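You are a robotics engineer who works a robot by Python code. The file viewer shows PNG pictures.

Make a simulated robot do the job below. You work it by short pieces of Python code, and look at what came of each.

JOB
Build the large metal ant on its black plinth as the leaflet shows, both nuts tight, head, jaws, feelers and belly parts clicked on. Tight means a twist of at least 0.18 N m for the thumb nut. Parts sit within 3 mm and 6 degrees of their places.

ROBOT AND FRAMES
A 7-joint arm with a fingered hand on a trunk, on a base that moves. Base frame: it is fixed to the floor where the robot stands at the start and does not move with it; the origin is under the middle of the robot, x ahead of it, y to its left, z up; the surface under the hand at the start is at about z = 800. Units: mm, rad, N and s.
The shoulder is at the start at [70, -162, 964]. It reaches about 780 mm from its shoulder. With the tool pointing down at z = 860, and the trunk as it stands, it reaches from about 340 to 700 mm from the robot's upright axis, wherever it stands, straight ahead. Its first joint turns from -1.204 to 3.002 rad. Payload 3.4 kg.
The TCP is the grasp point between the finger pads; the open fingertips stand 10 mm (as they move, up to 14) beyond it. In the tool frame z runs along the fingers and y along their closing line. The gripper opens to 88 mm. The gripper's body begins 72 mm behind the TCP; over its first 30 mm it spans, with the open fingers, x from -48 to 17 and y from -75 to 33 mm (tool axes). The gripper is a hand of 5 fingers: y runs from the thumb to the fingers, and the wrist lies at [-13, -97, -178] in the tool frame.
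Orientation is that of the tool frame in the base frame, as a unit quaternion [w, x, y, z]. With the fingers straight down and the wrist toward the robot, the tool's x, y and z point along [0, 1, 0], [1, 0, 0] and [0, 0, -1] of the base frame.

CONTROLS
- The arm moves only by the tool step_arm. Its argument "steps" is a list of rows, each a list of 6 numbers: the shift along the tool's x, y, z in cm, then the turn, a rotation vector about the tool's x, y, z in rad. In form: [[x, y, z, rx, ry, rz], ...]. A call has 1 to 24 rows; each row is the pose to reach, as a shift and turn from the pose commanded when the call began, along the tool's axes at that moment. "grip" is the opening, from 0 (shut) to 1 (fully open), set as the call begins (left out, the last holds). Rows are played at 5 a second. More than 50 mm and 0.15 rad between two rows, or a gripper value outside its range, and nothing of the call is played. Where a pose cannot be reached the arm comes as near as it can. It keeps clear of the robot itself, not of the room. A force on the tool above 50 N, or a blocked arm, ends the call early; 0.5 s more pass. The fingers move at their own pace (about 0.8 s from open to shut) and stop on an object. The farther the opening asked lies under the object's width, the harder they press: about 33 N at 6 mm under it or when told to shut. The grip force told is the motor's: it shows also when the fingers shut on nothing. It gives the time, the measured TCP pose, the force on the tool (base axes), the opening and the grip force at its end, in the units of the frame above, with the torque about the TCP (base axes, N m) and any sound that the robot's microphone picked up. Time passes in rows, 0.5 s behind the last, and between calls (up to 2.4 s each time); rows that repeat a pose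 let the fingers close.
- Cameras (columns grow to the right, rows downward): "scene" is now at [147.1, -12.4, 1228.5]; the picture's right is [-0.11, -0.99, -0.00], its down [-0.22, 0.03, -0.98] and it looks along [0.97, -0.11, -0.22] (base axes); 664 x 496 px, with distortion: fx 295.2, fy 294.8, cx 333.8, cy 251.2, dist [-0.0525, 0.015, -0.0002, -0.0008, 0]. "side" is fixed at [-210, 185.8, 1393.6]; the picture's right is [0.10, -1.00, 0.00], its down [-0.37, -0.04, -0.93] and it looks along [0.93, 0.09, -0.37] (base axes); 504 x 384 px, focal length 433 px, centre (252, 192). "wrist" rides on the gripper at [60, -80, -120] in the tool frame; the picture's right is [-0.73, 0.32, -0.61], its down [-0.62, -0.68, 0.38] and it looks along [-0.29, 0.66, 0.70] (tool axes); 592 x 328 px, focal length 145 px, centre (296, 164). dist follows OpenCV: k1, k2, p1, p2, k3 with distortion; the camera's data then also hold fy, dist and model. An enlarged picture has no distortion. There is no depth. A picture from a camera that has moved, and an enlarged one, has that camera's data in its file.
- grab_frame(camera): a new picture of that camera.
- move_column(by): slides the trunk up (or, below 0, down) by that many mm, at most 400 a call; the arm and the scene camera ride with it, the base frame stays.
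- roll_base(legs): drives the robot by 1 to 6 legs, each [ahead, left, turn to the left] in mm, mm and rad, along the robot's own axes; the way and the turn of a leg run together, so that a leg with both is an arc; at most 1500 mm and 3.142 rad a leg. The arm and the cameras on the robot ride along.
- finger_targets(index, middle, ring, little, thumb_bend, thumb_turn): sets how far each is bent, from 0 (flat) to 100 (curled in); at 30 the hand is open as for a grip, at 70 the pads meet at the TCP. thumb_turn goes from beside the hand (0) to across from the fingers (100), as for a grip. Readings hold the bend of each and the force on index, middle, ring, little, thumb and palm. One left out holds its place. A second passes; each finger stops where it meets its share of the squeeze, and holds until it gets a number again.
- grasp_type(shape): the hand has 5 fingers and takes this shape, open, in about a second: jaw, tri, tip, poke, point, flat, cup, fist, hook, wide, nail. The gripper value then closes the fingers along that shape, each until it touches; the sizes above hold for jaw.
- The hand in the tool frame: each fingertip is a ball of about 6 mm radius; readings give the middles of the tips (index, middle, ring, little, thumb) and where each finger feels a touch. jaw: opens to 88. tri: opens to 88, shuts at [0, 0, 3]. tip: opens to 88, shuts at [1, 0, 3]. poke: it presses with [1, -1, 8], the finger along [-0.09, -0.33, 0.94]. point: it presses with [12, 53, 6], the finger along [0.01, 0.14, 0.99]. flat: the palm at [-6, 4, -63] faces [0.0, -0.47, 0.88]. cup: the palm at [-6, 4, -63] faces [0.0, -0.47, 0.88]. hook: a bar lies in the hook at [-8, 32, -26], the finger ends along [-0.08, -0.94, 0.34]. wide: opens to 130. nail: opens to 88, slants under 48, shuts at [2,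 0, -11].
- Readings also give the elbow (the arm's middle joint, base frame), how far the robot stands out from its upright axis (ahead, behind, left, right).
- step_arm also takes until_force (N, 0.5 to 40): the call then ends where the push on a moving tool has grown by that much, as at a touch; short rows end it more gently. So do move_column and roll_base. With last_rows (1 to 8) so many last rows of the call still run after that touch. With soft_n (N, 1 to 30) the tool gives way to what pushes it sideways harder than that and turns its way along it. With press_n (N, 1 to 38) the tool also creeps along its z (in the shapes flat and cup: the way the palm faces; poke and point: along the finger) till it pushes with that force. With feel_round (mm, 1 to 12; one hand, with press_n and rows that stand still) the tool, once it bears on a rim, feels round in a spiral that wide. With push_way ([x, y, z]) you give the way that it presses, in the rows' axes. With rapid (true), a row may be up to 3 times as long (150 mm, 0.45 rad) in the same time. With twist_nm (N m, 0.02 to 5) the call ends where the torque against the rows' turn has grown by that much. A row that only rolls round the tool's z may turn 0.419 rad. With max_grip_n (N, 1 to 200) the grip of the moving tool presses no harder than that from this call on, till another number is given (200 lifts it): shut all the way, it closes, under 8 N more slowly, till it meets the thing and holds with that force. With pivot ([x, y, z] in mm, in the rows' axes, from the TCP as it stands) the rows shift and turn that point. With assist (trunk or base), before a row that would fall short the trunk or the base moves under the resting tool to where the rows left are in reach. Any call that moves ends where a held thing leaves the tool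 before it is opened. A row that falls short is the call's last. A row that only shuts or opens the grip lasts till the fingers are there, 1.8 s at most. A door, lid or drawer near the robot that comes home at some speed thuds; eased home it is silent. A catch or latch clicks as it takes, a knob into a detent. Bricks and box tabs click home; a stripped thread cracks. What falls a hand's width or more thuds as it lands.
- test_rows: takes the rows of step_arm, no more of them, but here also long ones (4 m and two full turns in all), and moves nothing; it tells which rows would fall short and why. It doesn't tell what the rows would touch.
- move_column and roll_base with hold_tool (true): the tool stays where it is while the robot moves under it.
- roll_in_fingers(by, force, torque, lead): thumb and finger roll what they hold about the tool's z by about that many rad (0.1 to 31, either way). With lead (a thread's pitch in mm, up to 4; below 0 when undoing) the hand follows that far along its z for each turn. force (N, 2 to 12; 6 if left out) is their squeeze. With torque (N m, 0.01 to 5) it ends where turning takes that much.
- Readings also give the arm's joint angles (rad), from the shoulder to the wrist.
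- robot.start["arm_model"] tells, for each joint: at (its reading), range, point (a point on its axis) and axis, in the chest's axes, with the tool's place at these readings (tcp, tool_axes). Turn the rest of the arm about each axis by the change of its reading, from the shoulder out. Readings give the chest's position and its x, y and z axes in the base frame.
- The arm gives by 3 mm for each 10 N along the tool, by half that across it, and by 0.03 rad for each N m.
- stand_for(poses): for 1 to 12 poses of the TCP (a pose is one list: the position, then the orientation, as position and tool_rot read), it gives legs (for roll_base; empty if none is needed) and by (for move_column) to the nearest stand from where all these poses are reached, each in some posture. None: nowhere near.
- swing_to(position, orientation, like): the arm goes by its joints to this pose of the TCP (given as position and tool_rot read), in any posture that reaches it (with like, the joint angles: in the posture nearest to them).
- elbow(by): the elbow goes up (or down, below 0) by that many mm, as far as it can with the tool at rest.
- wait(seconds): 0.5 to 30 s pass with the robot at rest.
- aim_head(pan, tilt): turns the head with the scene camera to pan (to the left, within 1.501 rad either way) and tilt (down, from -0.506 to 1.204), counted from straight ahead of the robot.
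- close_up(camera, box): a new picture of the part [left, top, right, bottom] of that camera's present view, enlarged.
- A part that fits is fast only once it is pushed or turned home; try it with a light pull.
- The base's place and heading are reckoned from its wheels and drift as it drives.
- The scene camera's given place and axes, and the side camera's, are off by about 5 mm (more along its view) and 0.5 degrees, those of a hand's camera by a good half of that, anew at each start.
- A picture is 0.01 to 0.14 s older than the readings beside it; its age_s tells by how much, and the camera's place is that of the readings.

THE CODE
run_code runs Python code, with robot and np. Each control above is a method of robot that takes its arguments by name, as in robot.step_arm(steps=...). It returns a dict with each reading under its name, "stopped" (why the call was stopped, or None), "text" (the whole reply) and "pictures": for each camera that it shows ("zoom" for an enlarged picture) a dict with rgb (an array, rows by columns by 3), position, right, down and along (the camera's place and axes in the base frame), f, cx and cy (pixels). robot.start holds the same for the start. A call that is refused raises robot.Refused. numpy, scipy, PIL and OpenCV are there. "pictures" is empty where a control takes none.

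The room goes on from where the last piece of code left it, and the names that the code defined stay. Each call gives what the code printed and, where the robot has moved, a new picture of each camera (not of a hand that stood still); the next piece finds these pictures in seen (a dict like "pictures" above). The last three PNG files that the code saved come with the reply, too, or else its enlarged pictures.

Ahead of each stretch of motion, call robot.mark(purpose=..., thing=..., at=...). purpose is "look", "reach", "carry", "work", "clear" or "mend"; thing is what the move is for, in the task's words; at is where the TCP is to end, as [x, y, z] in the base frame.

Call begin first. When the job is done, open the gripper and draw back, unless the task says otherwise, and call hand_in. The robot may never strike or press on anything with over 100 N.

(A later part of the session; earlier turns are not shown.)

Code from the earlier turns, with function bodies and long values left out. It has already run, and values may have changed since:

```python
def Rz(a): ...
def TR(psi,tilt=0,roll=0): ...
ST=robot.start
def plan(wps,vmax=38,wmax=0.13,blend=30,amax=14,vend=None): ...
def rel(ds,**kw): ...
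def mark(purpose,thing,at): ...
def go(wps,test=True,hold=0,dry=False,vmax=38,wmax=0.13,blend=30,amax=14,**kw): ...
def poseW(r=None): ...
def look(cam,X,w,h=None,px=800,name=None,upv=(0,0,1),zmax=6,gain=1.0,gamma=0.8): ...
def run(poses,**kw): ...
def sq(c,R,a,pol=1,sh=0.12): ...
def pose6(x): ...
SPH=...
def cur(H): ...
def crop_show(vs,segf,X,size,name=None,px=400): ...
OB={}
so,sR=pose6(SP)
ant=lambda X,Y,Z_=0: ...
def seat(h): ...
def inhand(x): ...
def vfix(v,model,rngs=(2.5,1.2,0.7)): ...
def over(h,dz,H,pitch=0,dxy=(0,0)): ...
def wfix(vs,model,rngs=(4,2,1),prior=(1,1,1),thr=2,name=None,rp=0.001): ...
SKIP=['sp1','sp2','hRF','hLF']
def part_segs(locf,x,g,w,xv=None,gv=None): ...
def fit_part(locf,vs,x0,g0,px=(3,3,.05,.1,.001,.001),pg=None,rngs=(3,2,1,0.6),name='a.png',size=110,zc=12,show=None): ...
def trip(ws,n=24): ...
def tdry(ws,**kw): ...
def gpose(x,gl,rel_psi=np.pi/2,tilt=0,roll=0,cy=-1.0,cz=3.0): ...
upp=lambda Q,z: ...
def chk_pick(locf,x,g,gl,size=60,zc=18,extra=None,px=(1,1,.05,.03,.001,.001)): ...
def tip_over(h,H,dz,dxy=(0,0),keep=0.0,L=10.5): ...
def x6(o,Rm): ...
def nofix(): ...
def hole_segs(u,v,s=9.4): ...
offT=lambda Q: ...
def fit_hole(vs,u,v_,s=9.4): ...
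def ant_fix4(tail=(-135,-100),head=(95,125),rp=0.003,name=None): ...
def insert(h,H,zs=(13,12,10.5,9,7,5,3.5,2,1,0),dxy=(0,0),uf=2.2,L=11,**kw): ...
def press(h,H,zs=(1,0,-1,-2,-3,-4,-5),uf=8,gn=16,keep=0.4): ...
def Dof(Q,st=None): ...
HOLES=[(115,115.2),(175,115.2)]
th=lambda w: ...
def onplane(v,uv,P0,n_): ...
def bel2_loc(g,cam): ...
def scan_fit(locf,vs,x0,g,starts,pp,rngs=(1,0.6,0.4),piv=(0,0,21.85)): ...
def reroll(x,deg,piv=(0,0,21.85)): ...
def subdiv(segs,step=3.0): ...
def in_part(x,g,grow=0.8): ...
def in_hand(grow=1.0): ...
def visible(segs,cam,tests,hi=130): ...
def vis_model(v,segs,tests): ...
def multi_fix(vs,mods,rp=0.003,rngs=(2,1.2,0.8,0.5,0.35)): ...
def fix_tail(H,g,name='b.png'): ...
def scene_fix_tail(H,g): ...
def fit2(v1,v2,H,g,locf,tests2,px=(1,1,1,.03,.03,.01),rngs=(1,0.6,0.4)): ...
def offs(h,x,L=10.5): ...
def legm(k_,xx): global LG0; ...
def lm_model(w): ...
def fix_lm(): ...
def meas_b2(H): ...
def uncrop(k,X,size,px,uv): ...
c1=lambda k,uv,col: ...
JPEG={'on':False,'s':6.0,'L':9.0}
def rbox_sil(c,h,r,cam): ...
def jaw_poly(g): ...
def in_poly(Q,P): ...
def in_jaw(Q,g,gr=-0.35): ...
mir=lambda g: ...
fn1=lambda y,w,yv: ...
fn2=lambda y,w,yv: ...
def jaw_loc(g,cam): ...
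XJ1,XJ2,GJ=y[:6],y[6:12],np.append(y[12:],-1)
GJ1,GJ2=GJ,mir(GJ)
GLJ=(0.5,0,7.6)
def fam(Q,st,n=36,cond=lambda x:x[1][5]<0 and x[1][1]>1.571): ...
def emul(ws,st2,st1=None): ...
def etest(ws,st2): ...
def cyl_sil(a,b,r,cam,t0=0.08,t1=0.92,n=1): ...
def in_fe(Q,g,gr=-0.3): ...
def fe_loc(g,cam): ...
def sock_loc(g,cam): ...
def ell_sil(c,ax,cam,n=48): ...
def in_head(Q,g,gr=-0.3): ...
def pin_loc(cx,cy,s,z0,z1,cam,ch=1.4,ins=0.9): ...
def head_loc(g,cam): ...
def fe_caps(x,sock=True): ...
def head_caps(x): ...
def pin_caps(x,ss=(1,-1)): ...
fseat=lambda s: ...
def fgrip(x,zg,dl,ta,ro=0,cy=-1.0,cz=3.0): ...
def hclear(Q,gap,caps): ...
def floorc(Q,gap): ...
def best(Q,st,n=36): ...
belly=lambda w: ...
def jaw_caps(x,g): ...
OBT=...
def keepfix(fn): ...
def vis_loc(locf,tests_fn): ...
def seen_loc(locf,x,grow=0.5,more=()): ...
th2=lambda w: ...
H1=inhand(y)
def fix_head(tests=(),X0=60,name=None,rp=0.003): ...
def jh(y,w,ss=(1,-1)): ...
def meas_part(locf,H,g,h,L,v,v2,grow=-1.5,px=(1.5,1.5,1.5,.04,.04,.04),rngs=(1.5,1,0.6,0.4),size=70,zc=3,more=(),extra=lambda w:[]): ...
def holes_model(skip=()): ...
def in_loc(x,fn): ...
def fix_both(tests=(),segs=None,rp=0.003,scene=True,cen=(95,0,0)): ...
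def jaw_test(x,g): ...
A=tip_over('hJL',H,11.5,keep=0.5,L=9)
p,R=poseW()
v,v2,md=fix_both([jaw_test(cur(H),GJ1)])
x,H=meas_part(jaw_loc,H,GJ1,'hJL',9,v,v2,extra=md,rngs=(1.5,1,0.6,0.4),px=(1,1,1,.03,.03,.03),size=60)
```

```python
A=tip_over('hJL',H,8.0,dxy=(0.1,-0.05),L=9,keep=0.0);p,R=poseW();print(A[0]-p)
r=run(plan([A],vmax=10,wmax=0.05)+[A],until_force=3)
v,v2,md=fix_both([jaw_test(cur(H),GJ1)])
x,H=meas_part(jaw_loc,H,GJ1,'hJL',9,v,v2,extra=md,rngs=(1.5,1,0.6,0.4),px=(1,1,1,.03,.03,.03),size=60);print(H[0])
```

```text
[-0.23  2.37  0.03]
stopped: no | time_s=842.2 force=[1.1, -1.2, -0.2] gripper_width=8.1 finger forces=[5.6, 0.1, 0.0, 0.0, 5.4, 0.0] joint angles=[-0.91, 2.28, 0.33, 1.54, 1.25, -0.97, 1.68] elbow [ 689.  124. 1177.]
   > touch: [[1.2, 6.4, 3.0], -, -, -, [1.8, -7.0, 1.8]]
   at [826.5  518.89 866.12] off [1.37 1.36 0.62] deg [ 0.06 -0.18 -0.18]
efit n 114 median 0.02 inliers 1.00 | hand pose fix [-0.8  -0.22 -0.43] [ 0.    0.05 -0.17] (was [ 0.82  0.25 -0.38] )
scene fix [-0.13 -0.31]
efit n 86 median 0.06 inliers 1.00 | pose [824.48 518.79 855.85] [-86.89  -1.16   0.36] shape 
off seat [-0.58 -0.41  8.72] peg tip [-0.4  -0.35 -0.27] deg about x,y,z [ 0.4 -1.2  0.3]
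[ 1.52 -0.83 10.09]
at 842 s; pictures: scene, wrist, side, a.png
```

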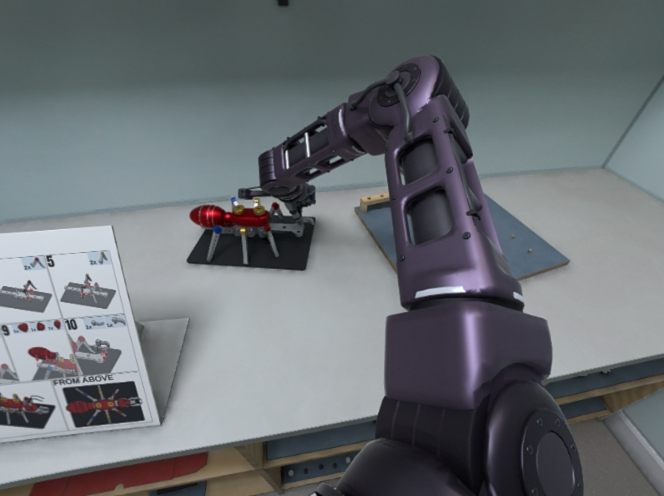

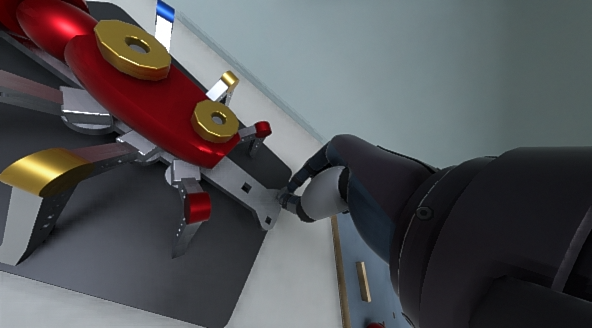

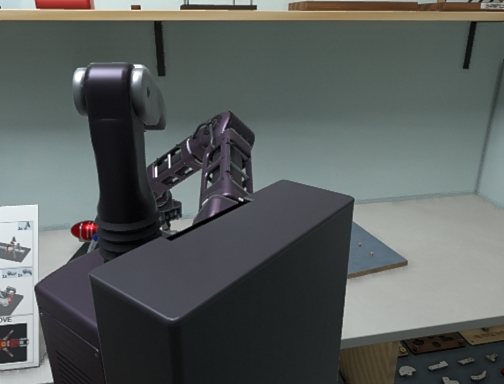

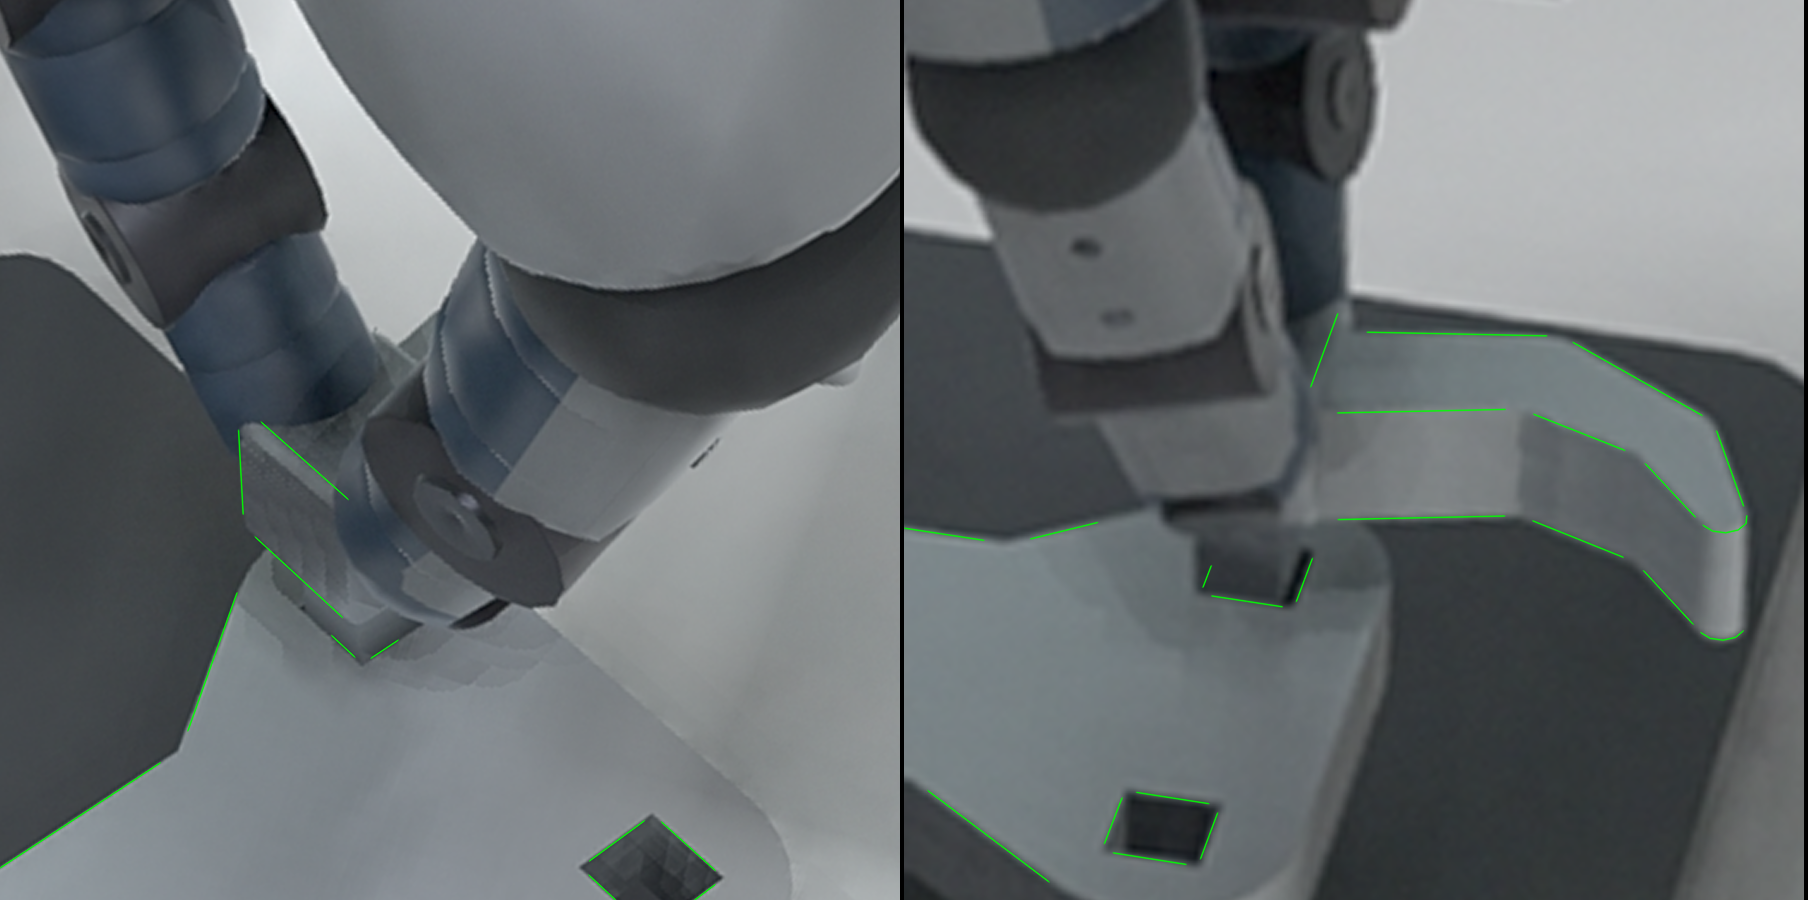

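```python
s=sR@[0.15,0.3,0]
r=rel([s+[0,0,-z] for z in (0.7,1.7,3,4.5,6,7.5,8.7)],until_force=2.5)
v,v2,md=fix_both([jaw_test(cur(H),GJ1)])
x,H=meas_part(jaw_loc,H,GJ1,'hJL',9,v,v2,extra=md,rngs=(1.5,1,0.6,0.4),px=(1,1,1,.03,.03,.03),size=60);print(H[0])
```

```text
stopped: no | time_s=844.1 force=[1.4, -0.2, 2.0] gripper_width=7.3 finger forces=[5.5, 0.0, 0.0, 0.0, 4.8, 0.0] joint angles=[-0.93, 2.28, 0.34, 1.53, 1.24, -0.96, 1.7] elbow [ 689.  129. 1176.]
   > touch: [[0.9, 6.1, 3.3], -, -, -, [1.3, -6.2, 0.9]]
   at [825.74 518.91 857.77]
efit n 108 median 0.02 inliers 1.00 | hand pose fix [-0.37 -1.22 -0.56] [ 0.04  0.05 -0.18] (was [ 0.35 -0.41 -0.63] )
scene fix [-0.04 -0.35]
efit n 84 median 0.07 inliers 1.00 | pose [824.65 518.41 848.  ] [-87.24  -0.48   0.78] shape 
off seat [-0.19 -0.26  0.87] peg tip [-0.11 -0.14 -8.13] deg about x,y,z [ 0.8 -0.5 -0.1]
[ 1.37 -0.79  9.73]
at 844 s; pictures: scene, wrist, side, a.png
```

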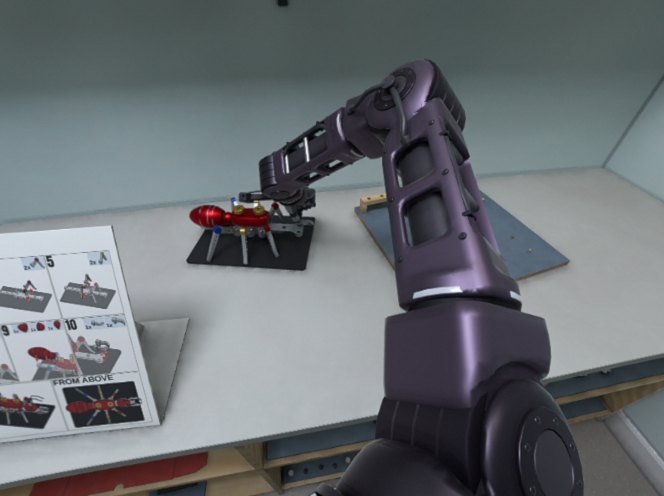

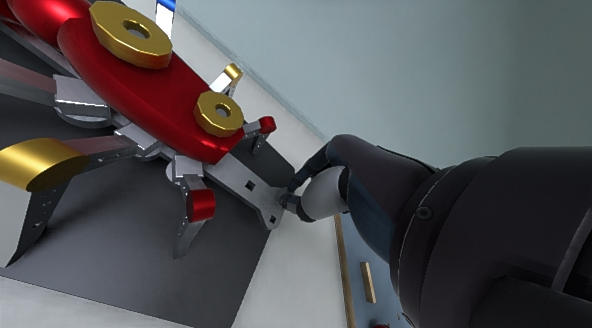

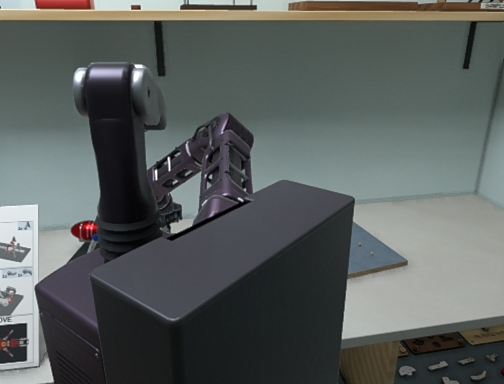

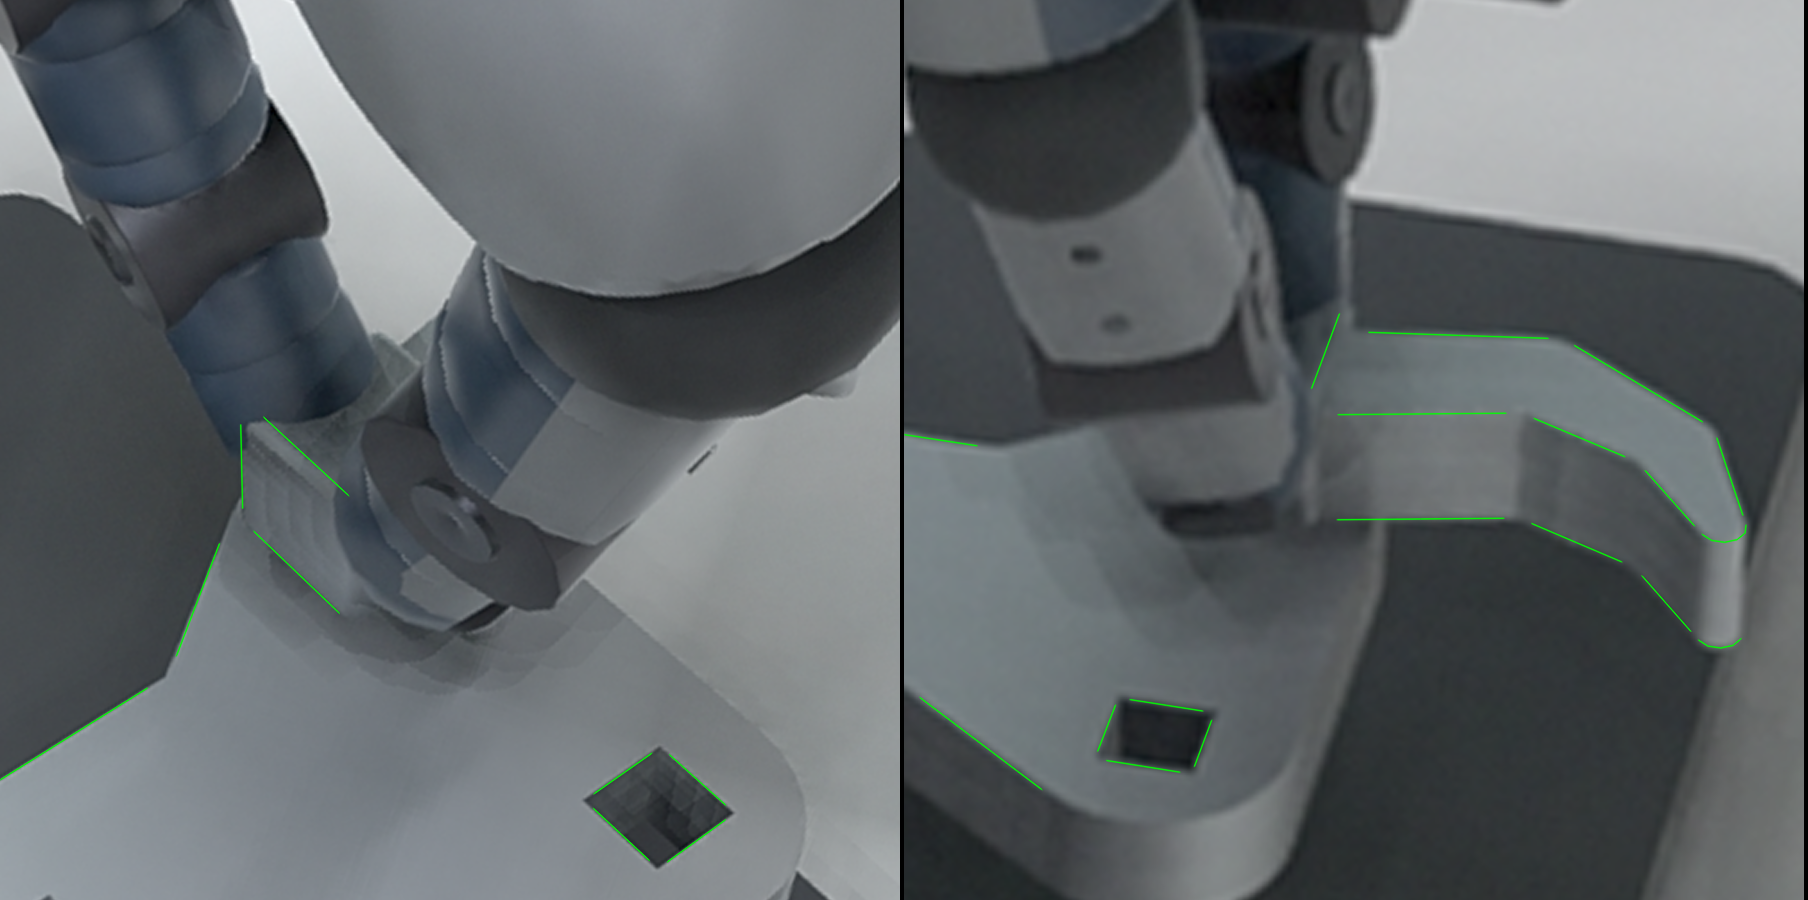

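```python
mark('work','first jaw: press home',over('hJL',0,H)[0])
r=rel([[0,0,-z] for z in (0,0,0.7,1.5,2.3,3.1,4,5)],until_force=6.5,grip=0,max_grip_n=17)
v,v2,md=fix_both([jaw_test(cur(H),GJ1)])
x,H=meas_part(jaw_loc,H,GJ1,'hJL',9,v,v2,extra=md,rngs=(1.5,1,0.6,0.4),px=(1,1,1,.03,.03,.03),size=60);print(H[0])
```

```text
stopped: stopped in row 8: the force on the tool  | time_s=846.4 force=[0.9, -2.2, 3.0] gripper_width=4.5 finger forces=[15.1, 0.0, 0.0, 0.0, 14.2, 0.1] joint angles=[-0.94, 2.28, 0.34, 1.53, 1.24, -0.96, 1.7] elbow [ 694.  130. 1174.]
   > touch: [[0.8, 6.1, 3.5], -, -, -, [0.0, -5.9, 1.3]]
   > heard: snap
   at [827.05 519.21 856.58]
efit n 108 median 0.02 inliers 1.00 | hand pose fix [-1.79 -0.62 -0.68] [ 0.02  0.06 -0.12] (was [ 0.27  0.05 -0.62] )
scene fix [ 0.18 -0.25]
efit n 78 median 0.06 inliers 1.00 | pose [825.04 518.01 846.93] [-83.83  -0.78   0.51] shape 
off seat [ 0.23  0.11 -0.19] peg tip [ 0.34  0.19 -9.19] deg about x,y,z [ 0.5 -0.8  3.4]
[ 0.54 -0.38  9.58]
at 846 s; pictures: scene, wrist, side, a.png
```

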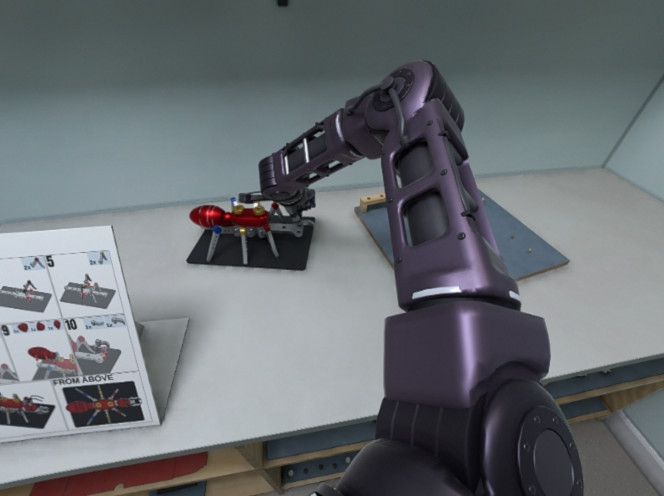

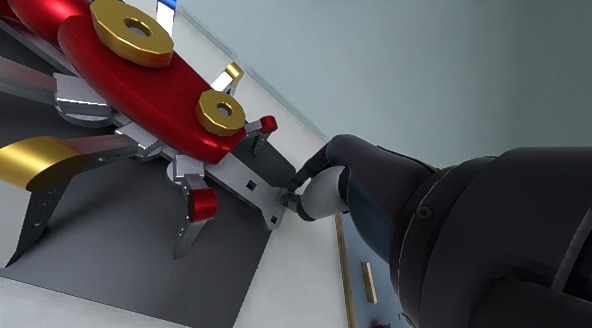

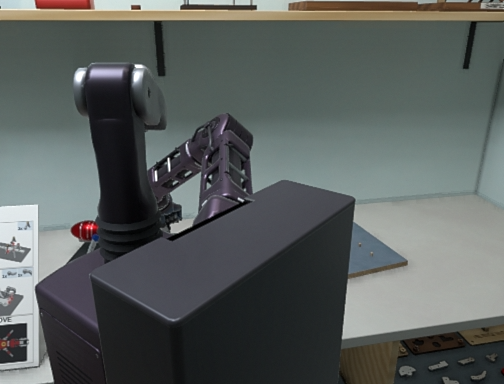

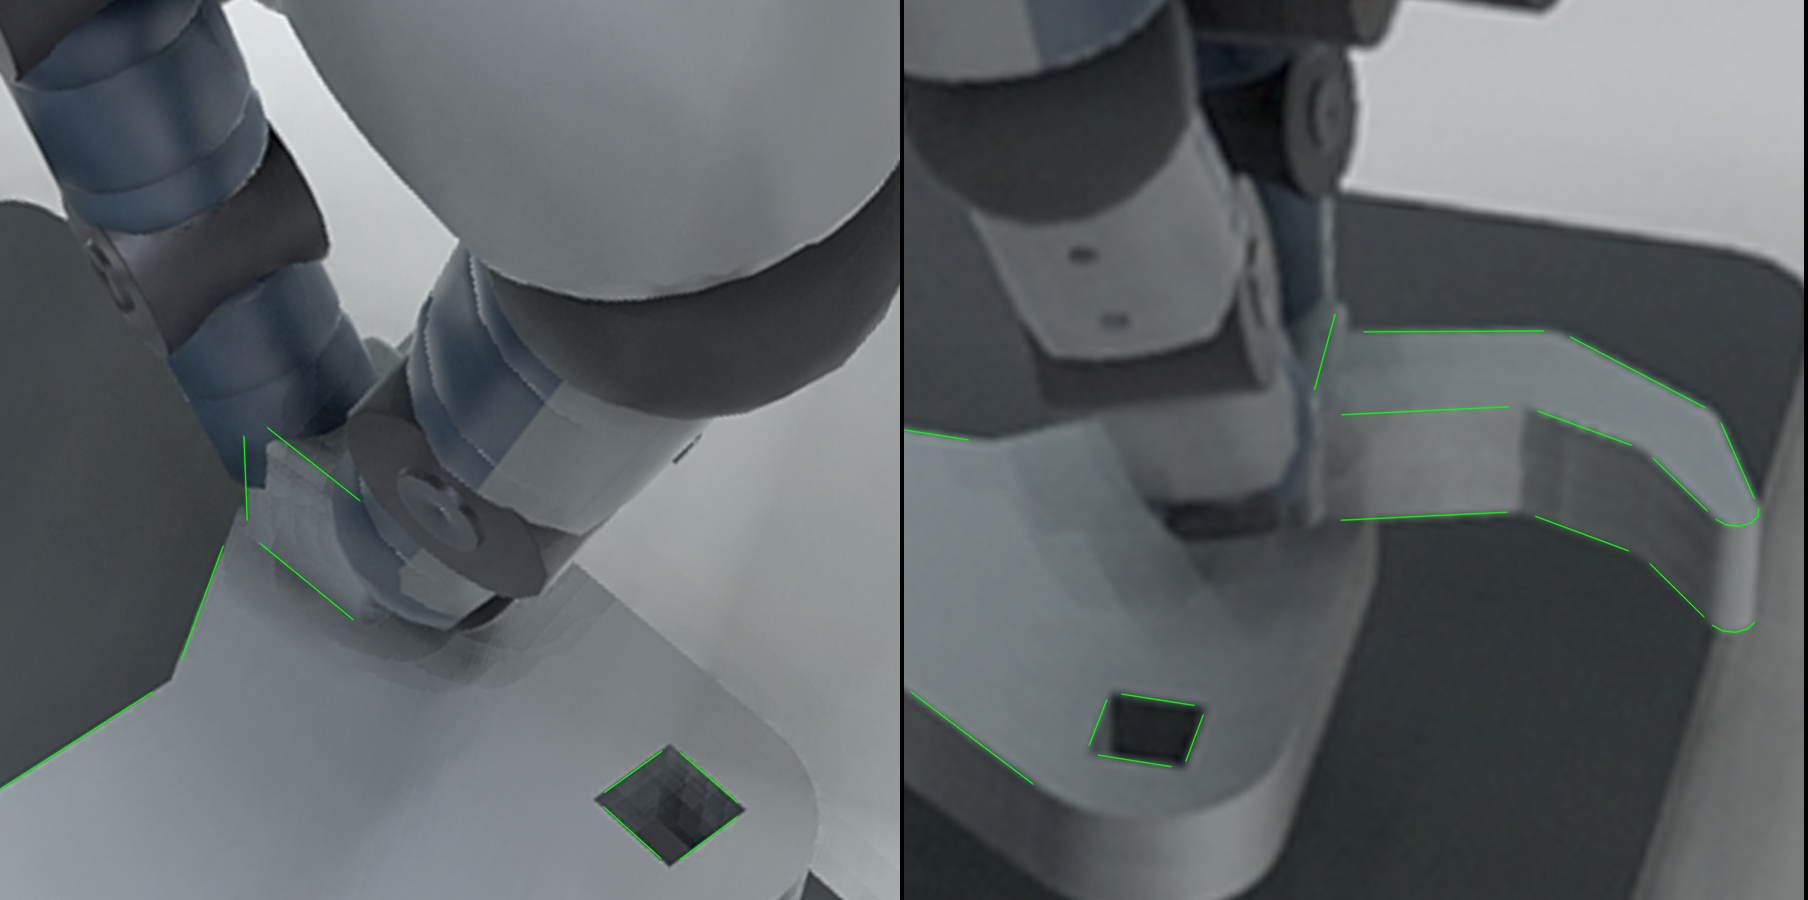

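```python
mark('work','first jaw: light pull',poseW()[0]);z0=ST['position'][2]
r=rel([[0,0,z] for z in (0.7,1.4,2.0,2.6,2.6)],until_force=4.8,grip=0,max_grip_n=8);print('hand rose',r['position'][2]-z0)
v,v2,md=fix_both([jaw_test(cur(H),GJ1)])
x,H=meas_part(jaw_loc,H,GJ1,'hJL',9,v,v2,extra=md,rngs=(1.5,1,0.6,0.4),px=(1,1,1,.03,.03,.03),size=60);print(H[0])
```

```text
stopped: no | time_s=847.6 force=[0.3, -0.6, -1.0] gripper_width=4.6 finger forces=[6.8, 0.0, 0.1, 0.0, 6.5, 0.1] joint angles=[-0.93, 2.28, 0.34, 1.53, 1.24, -0.96, 1.69] elbow [ 692.  127. 1178.]
   > touch: [[1.2, 6.0, 2.4], -, -, -, [1.0, -6.0, 2.5]]
   at [826.75 518.92 858.09]
hand rose 1.6999999999999318
efit n 110 median 0.02 inliers 1.00 | hand pose fix [-0.33 -1.71 -1.36] [-0.04  0.11 -0.06] (was [ 0.97 -0.83 -0.81] )
scene fix [ 0.34 -0.28]
efit n 81 median 0.08 inliers 1.00 | pose [824.95 518.07 847.03] [-83.45  -0.44   0.65] shape 
off seat [ 0.16  0.02 -0.1 ] peg tip [ 0.22  0.13 -9.09] deg about x,y,z [ 0.7 -0.4  3.7]
[ 1.2  -0.94 10.41]
at 848 s; pictures: scene, wrist, side, a.png
```

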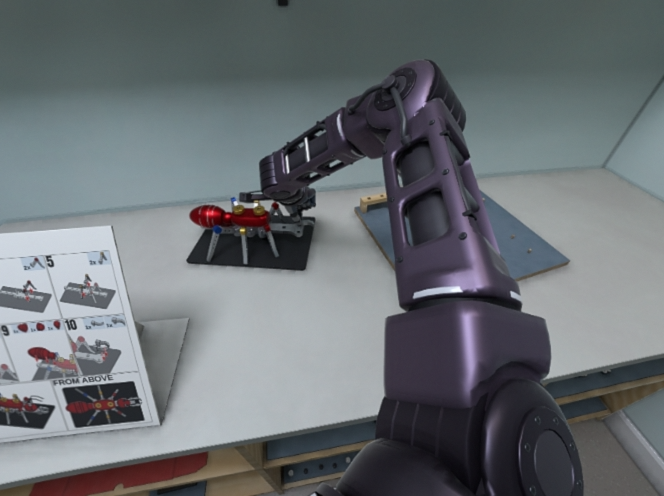

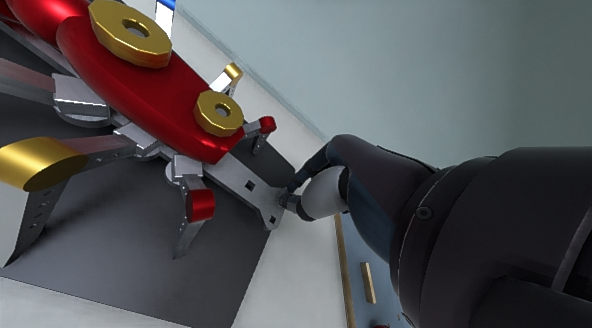

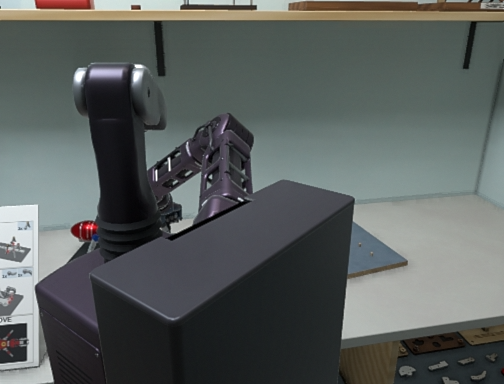

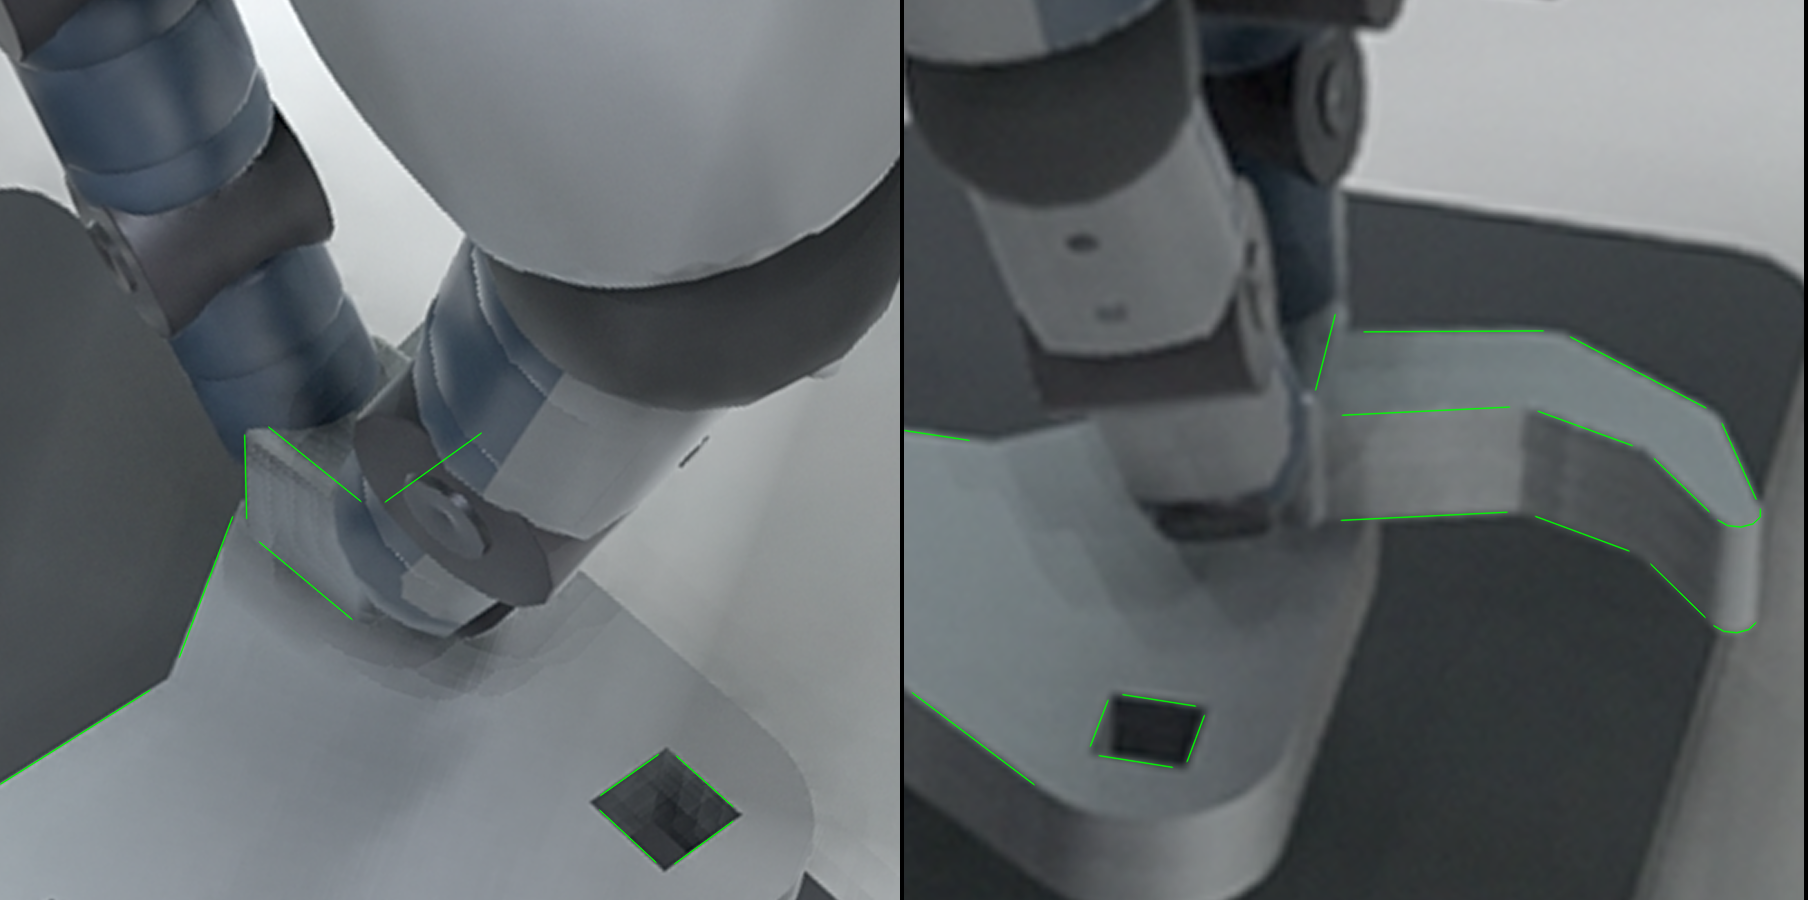

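```python
mark('work','first jaw: straighten',poseW()[0]);p,R=poseW();o_=seat('hJL')[:3]
rot=lambda a:(o_+Rz(np.radians(a))@(p-o_)+[0,0,-0.4],Rz(np.radians(a))@R)
r=run([rot(-2),rot(-4),rot(-4)],until_force=4)
v,v2,md=fix_both([jaw_test(cur(H),GJ1)])
x,H=meas_part(jaw_loc,inhand(x6(o_,sR@Rz(np.radians(1.8)))),GJ1,'hJL',9,v,v2,extra=md,rngs=(2,1.5,1,0.6,0.4),px=(1,1,1,.05,.03,.03),size=60);print(H[0])
```

```text
stopped: no | time_s=848.4 force=[-0.4, -1.1, -0.7] gripper_width=4.9 finger forces=[6.7, 0.1, 0.1, 0.0, 6.7, 0.0] joint angles=[-0.95, 2.3, 0.35, 1.51, 1.27, -0.99, 1.72] elbow [ 691.  134. 1176.]
   > touch: [[2.0, 4.9, 2.8], -, -, -, [1.6, -7.3, 2.4]]
   at [825.78 517.91 857.64] off [ 0.32 -0.05  0.5 ] deg [-0.03  0.28  0.51]
efit n 109 median 0.02 inliers 1.00 | hand pose fix [-0.42 -1.73 -1.34] [-0.01  0.06 -0.08] (was [ 0.5  -0.99 -0.75] )
scene fix [ 0.16 -0.37]
efit n 86 median 0.06 inliers 1.00 | pose [824.9  518.07 846.99] [-83.24  -0.4    0.91] shape 
off seat [ 0.16 -0.02 -0.13] peg tip [ 0.21  0.12 -9.13] deg about x,y,z [ 0.9 -0.4  3.9]
[ 1.29 -1.18 10.56]
at 848 s; pictures: scene, wrist, side, a.png
```

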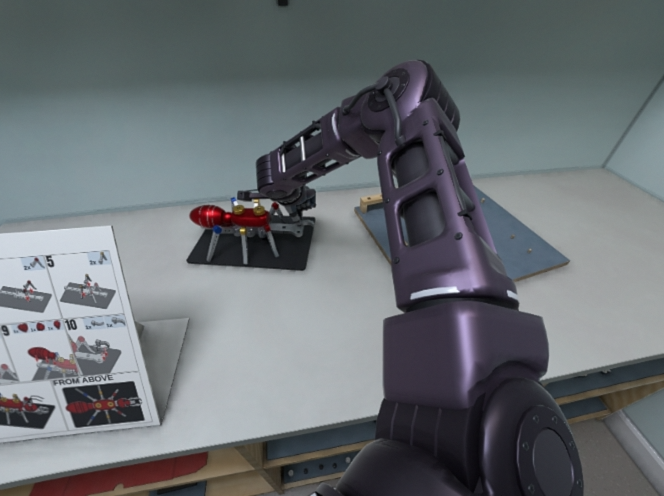

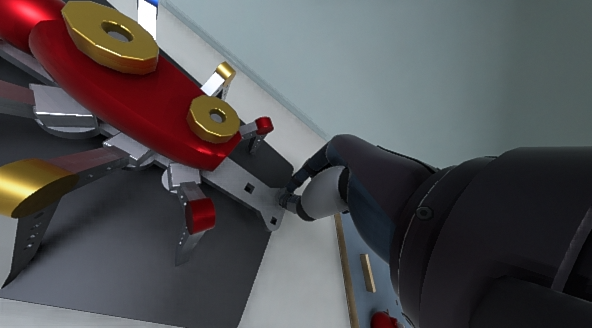

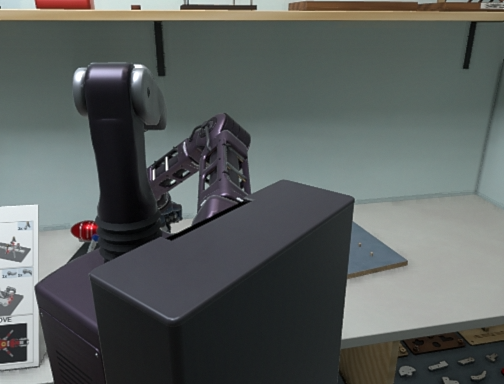

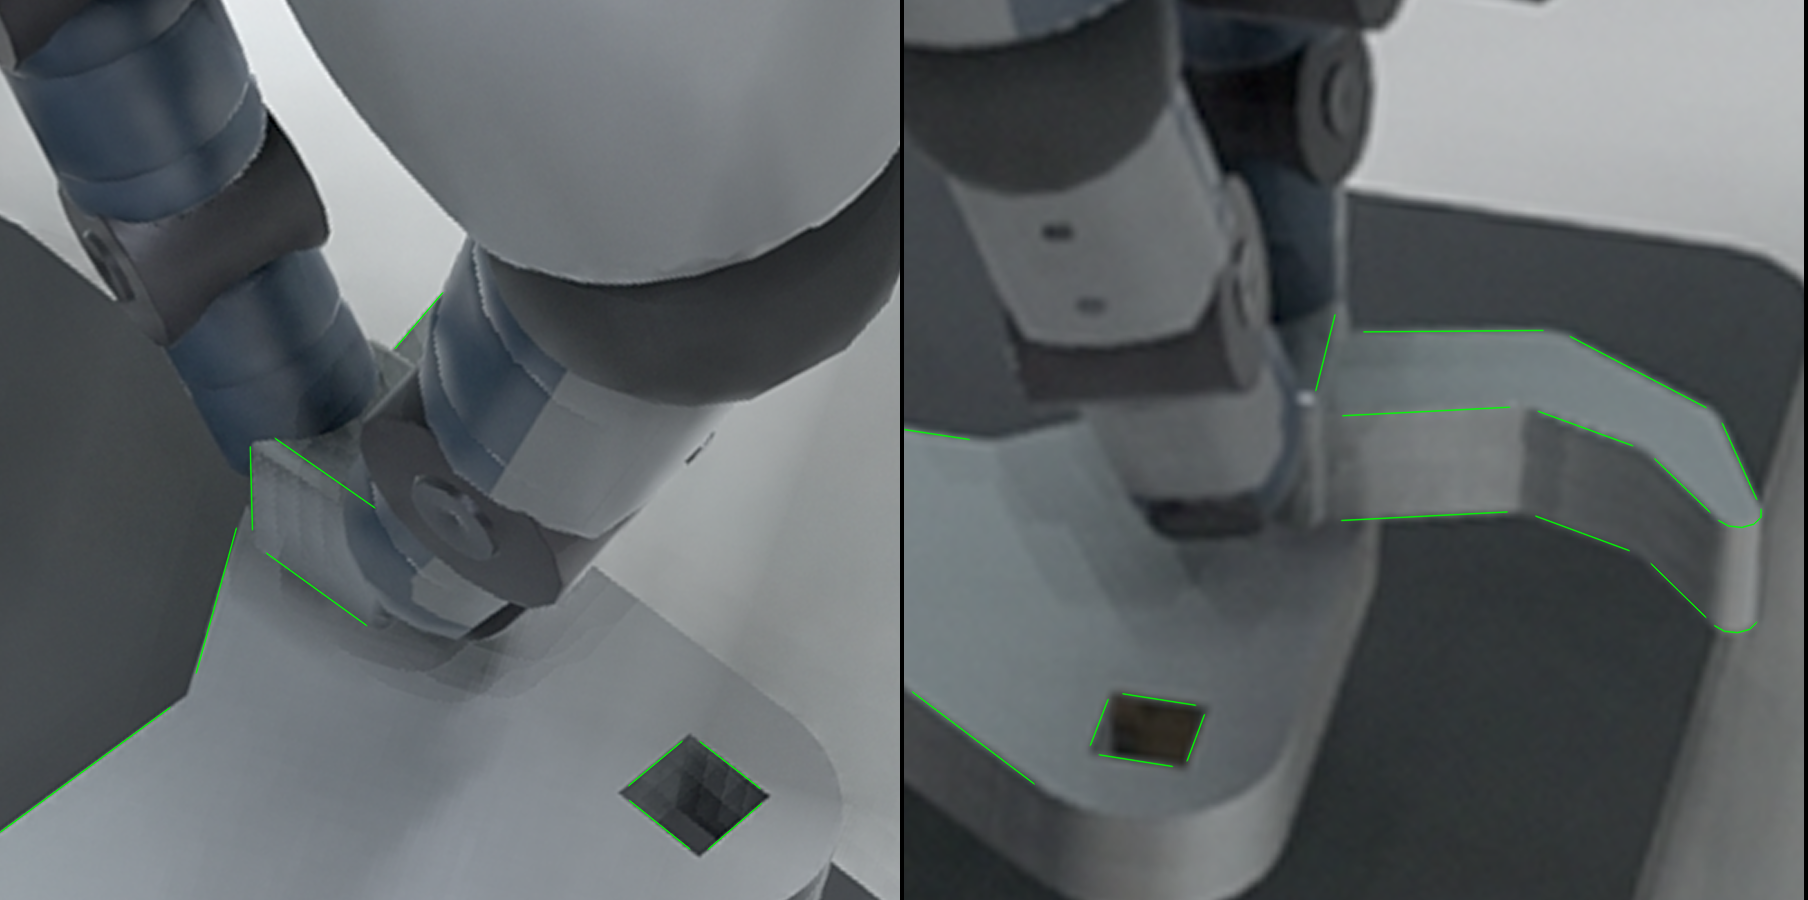

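```python
XJLs=x.copy();OB['jawL']=jaw_caps(XJLs,GJ1);SKIP.append('hJL');OBT.pop('j1');HOLES7=[(60,45)]
th=lambda w:sum([hole_segs(u,v_,9.3) for u,v_ in HOLES]+[hole_segs(u,v_,7.35) for u,v_ in HOLES7],[])
TOFF=np.array([2.0,4.2,0]);p,R=poseW();Q=offT(gpose(XJ2,GLJ))
mark('clear','first jaw',p+[0,0,28])
r=rel([[0,0,0]]*2+[[0,0,z] for z in (4,14,28)],grip=23/88)
if not r['stopped']:
    p,R=poseW();ws=[(p+[-4,-18,24],R),(np.array([785,330,915.]),TR(0.28,-0.03,0)),(Q[0]+[4,20,62],Q[1]),upp(Q,22)]
    print(tdry(ws));mark('reach','second jaw',Q[0])
    r=go(ws,blend=26)
    JPEG['on']=False
    x,H=chk_pick(seen_loc(jaw_loc,XJ2,-1),XJ2,GJ2,GLJ,size=60,zc=6,extra=th,px=(1,1,.05,.01,.001,.001))
```

```text
stopped: no | time_s=850.5 force=[-0.4, 0.0, -0.2] gripper_width=25.5 finger forces=[0.1, 0.1, 0.0, 0.0, 0.0, 0.0] joint angles=[-0.87, 2.29, 0.35, 1.52, 1.31, -1.03, 1.66] elbow [ 685.  126. 1186.]
   at [825.94 519.58 885.33]
(14, 'every row is in reach')
stopped: no | time_s=854.3 force=[-0.6, -0.1, -0.4] gripper_width=25.5 finger forces=[0.0, 0.1, 0.0, 0.0, 0.1, 0.0] joint angles=[0.32, 2.31, -1.65, 1.87, 1.26, 0.32, 0.83] elbow [ 522.  -47. 1249.]
   at [737.71 129.37 850.62] off [-1.81 -1.35  2.06] deg [-0.04 -0.13 -0.53]
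efit n 270 median 0.06 inliers 0.96 | hand pose fix [-2.71 -4.49 -0.48] [ 0.09 -0.06 -0.01] (was [-0.13 -0.63  0.02] )
efit n 32 median 0.12 inliers 0.66 | pose [736.23 126.83 815.95] [-63.25   0.05   0.01] shape 
in tool [ 0.8  1.4 34.2] tips [[0.0, 18.1, 2.7], [-6.9, -3.0, -39.5], [0.1, -19.2, 1.8]]
grip point in tool [ 0.3  1.4 26.6] [139.76  45.     0.04]
at 854 s; pictures: scene, wrist, side, a.png
```

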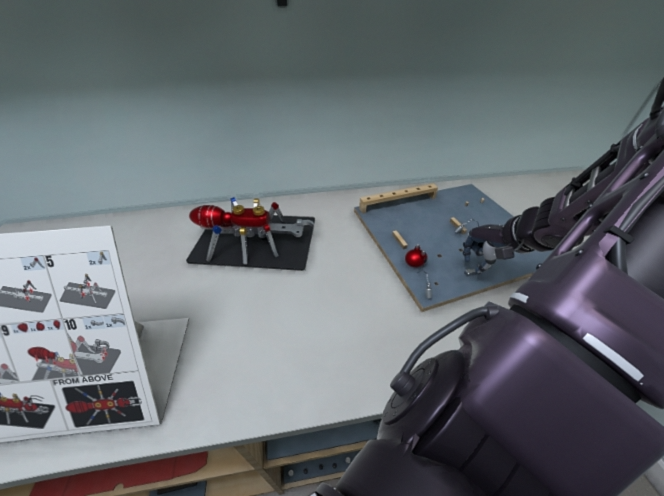

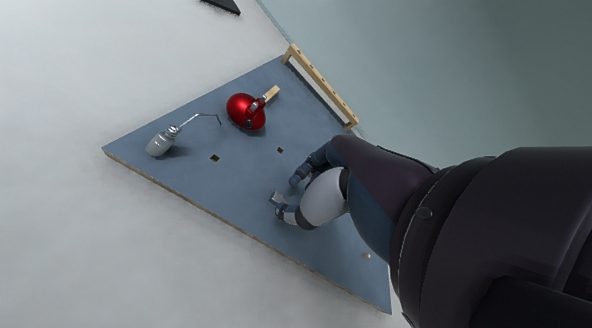

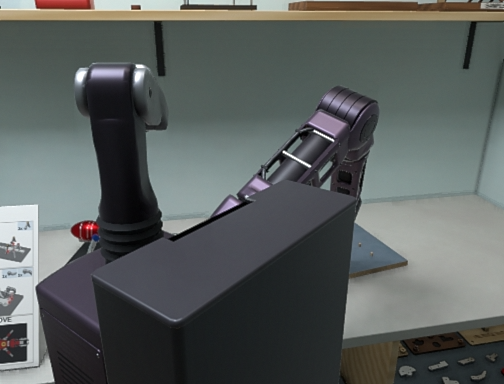

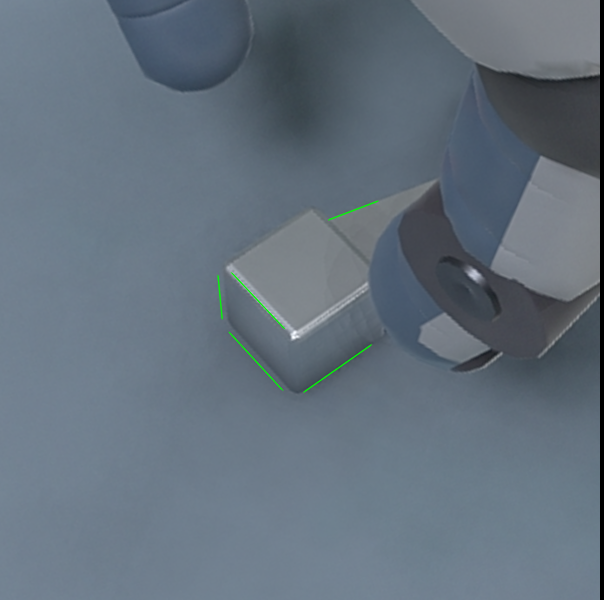

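```python
v2=look('scene',ant(105,0,10),170,140,px=1400,gamma=0.7);md2=vis_model(v2,holes_model(),[jaw_test(XJLs,GJ1)]);print(vfix(v2,md2,rngs=(2.5,1.2,0.7,0.4)))
y,_=fit_part(jaw_loc,[v2],XJLs,GJ1,px=(.3,.3,.05,.05,.005,.005),rngs=(1,0.6,0.4),name=None);offs('hJL',y,9)
crop_show([v2],lambda w:part_segs(jaw_loc,y,GJ1,w)+md2(w),ant(115,5,5),80,'b.png',px=900)
Q=gpose(XJ2,(0.2,0,7.6),cy=-0.7,cz=3.4);A=gpose(seat('hJR'),GLJ)
tt=trip([Q,upp(Q,25),(Q[0]+[3,15,70],Q[1]),(np.array([770,300,915.]),TR(0.3,0,0)),(A[0]+[-6,-22,53],TR(0.07,0,0)),upp(A,19),upp(A,-3)]);print(tt)
if 'every' in tt:
    r=go([(Q[0]+[0,0,10],Q[1]),Q],vmax=14,blend=5,until_force=3)
    x,H=chk_pick(seen_loc(jaw_loc,XJ2,-1.5),XJ2,GJ2,GLJ,size=50,zc=6,extra=th,px=(1,1,.05,.005,.001,.001))
```

```text
[ 0.2  -0.25]
efit n 79 median 0.07 inliers 1.00 | pose [825.23 518.03 847.  ] [-83.94  -0.28   0.67] shape 
off seat [ 0.22  0.3  -0.12] peg tip [ 0.25  0.41 -9.12] deg about x,y,z [ 0.7 -0.3  3.2]
every row is in reach
stopped: no | time_s=855.7 force=[0.9, -0.4, 0.5] gripper_width=25.5 finger forces=[0.1, 0.1, 0.1, 0.0, 0.0, 0.1] joint angles=[0.41, 2.24, -1.68, 1.85, 1.31, 0.27, 0.74] elbow [ 520.  -62. 1228.]
   at [739.56 132.57 827.46] off [2.44 5.91 0.51] deg [ 0.13 -0.04 -0.05]
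efit n 265 median 0.04 inliers 0.94 | hand pose fix [-2.06 -3.89 -0.24] [-0.01 -0.06  0.02] (was [0.12 0.61 0.26] )
efit n 21 median 0.14 inliers 0.67 | pose [735.55 126.2  815.95] [-63.37   0.05   0.01] shape 
in tool [-0.7 -2.6 11. ] tips [[0.0, 18.1, 2.7], [-6.9, -3.0, -39.5], [0.1, -19.2, 1.8]]
grip point in tool [-1.2 -2.6  3.4] [140.02  44.1    0.03]
at 856 s; pictures: scene, wrist, side, b.png, a.png
```

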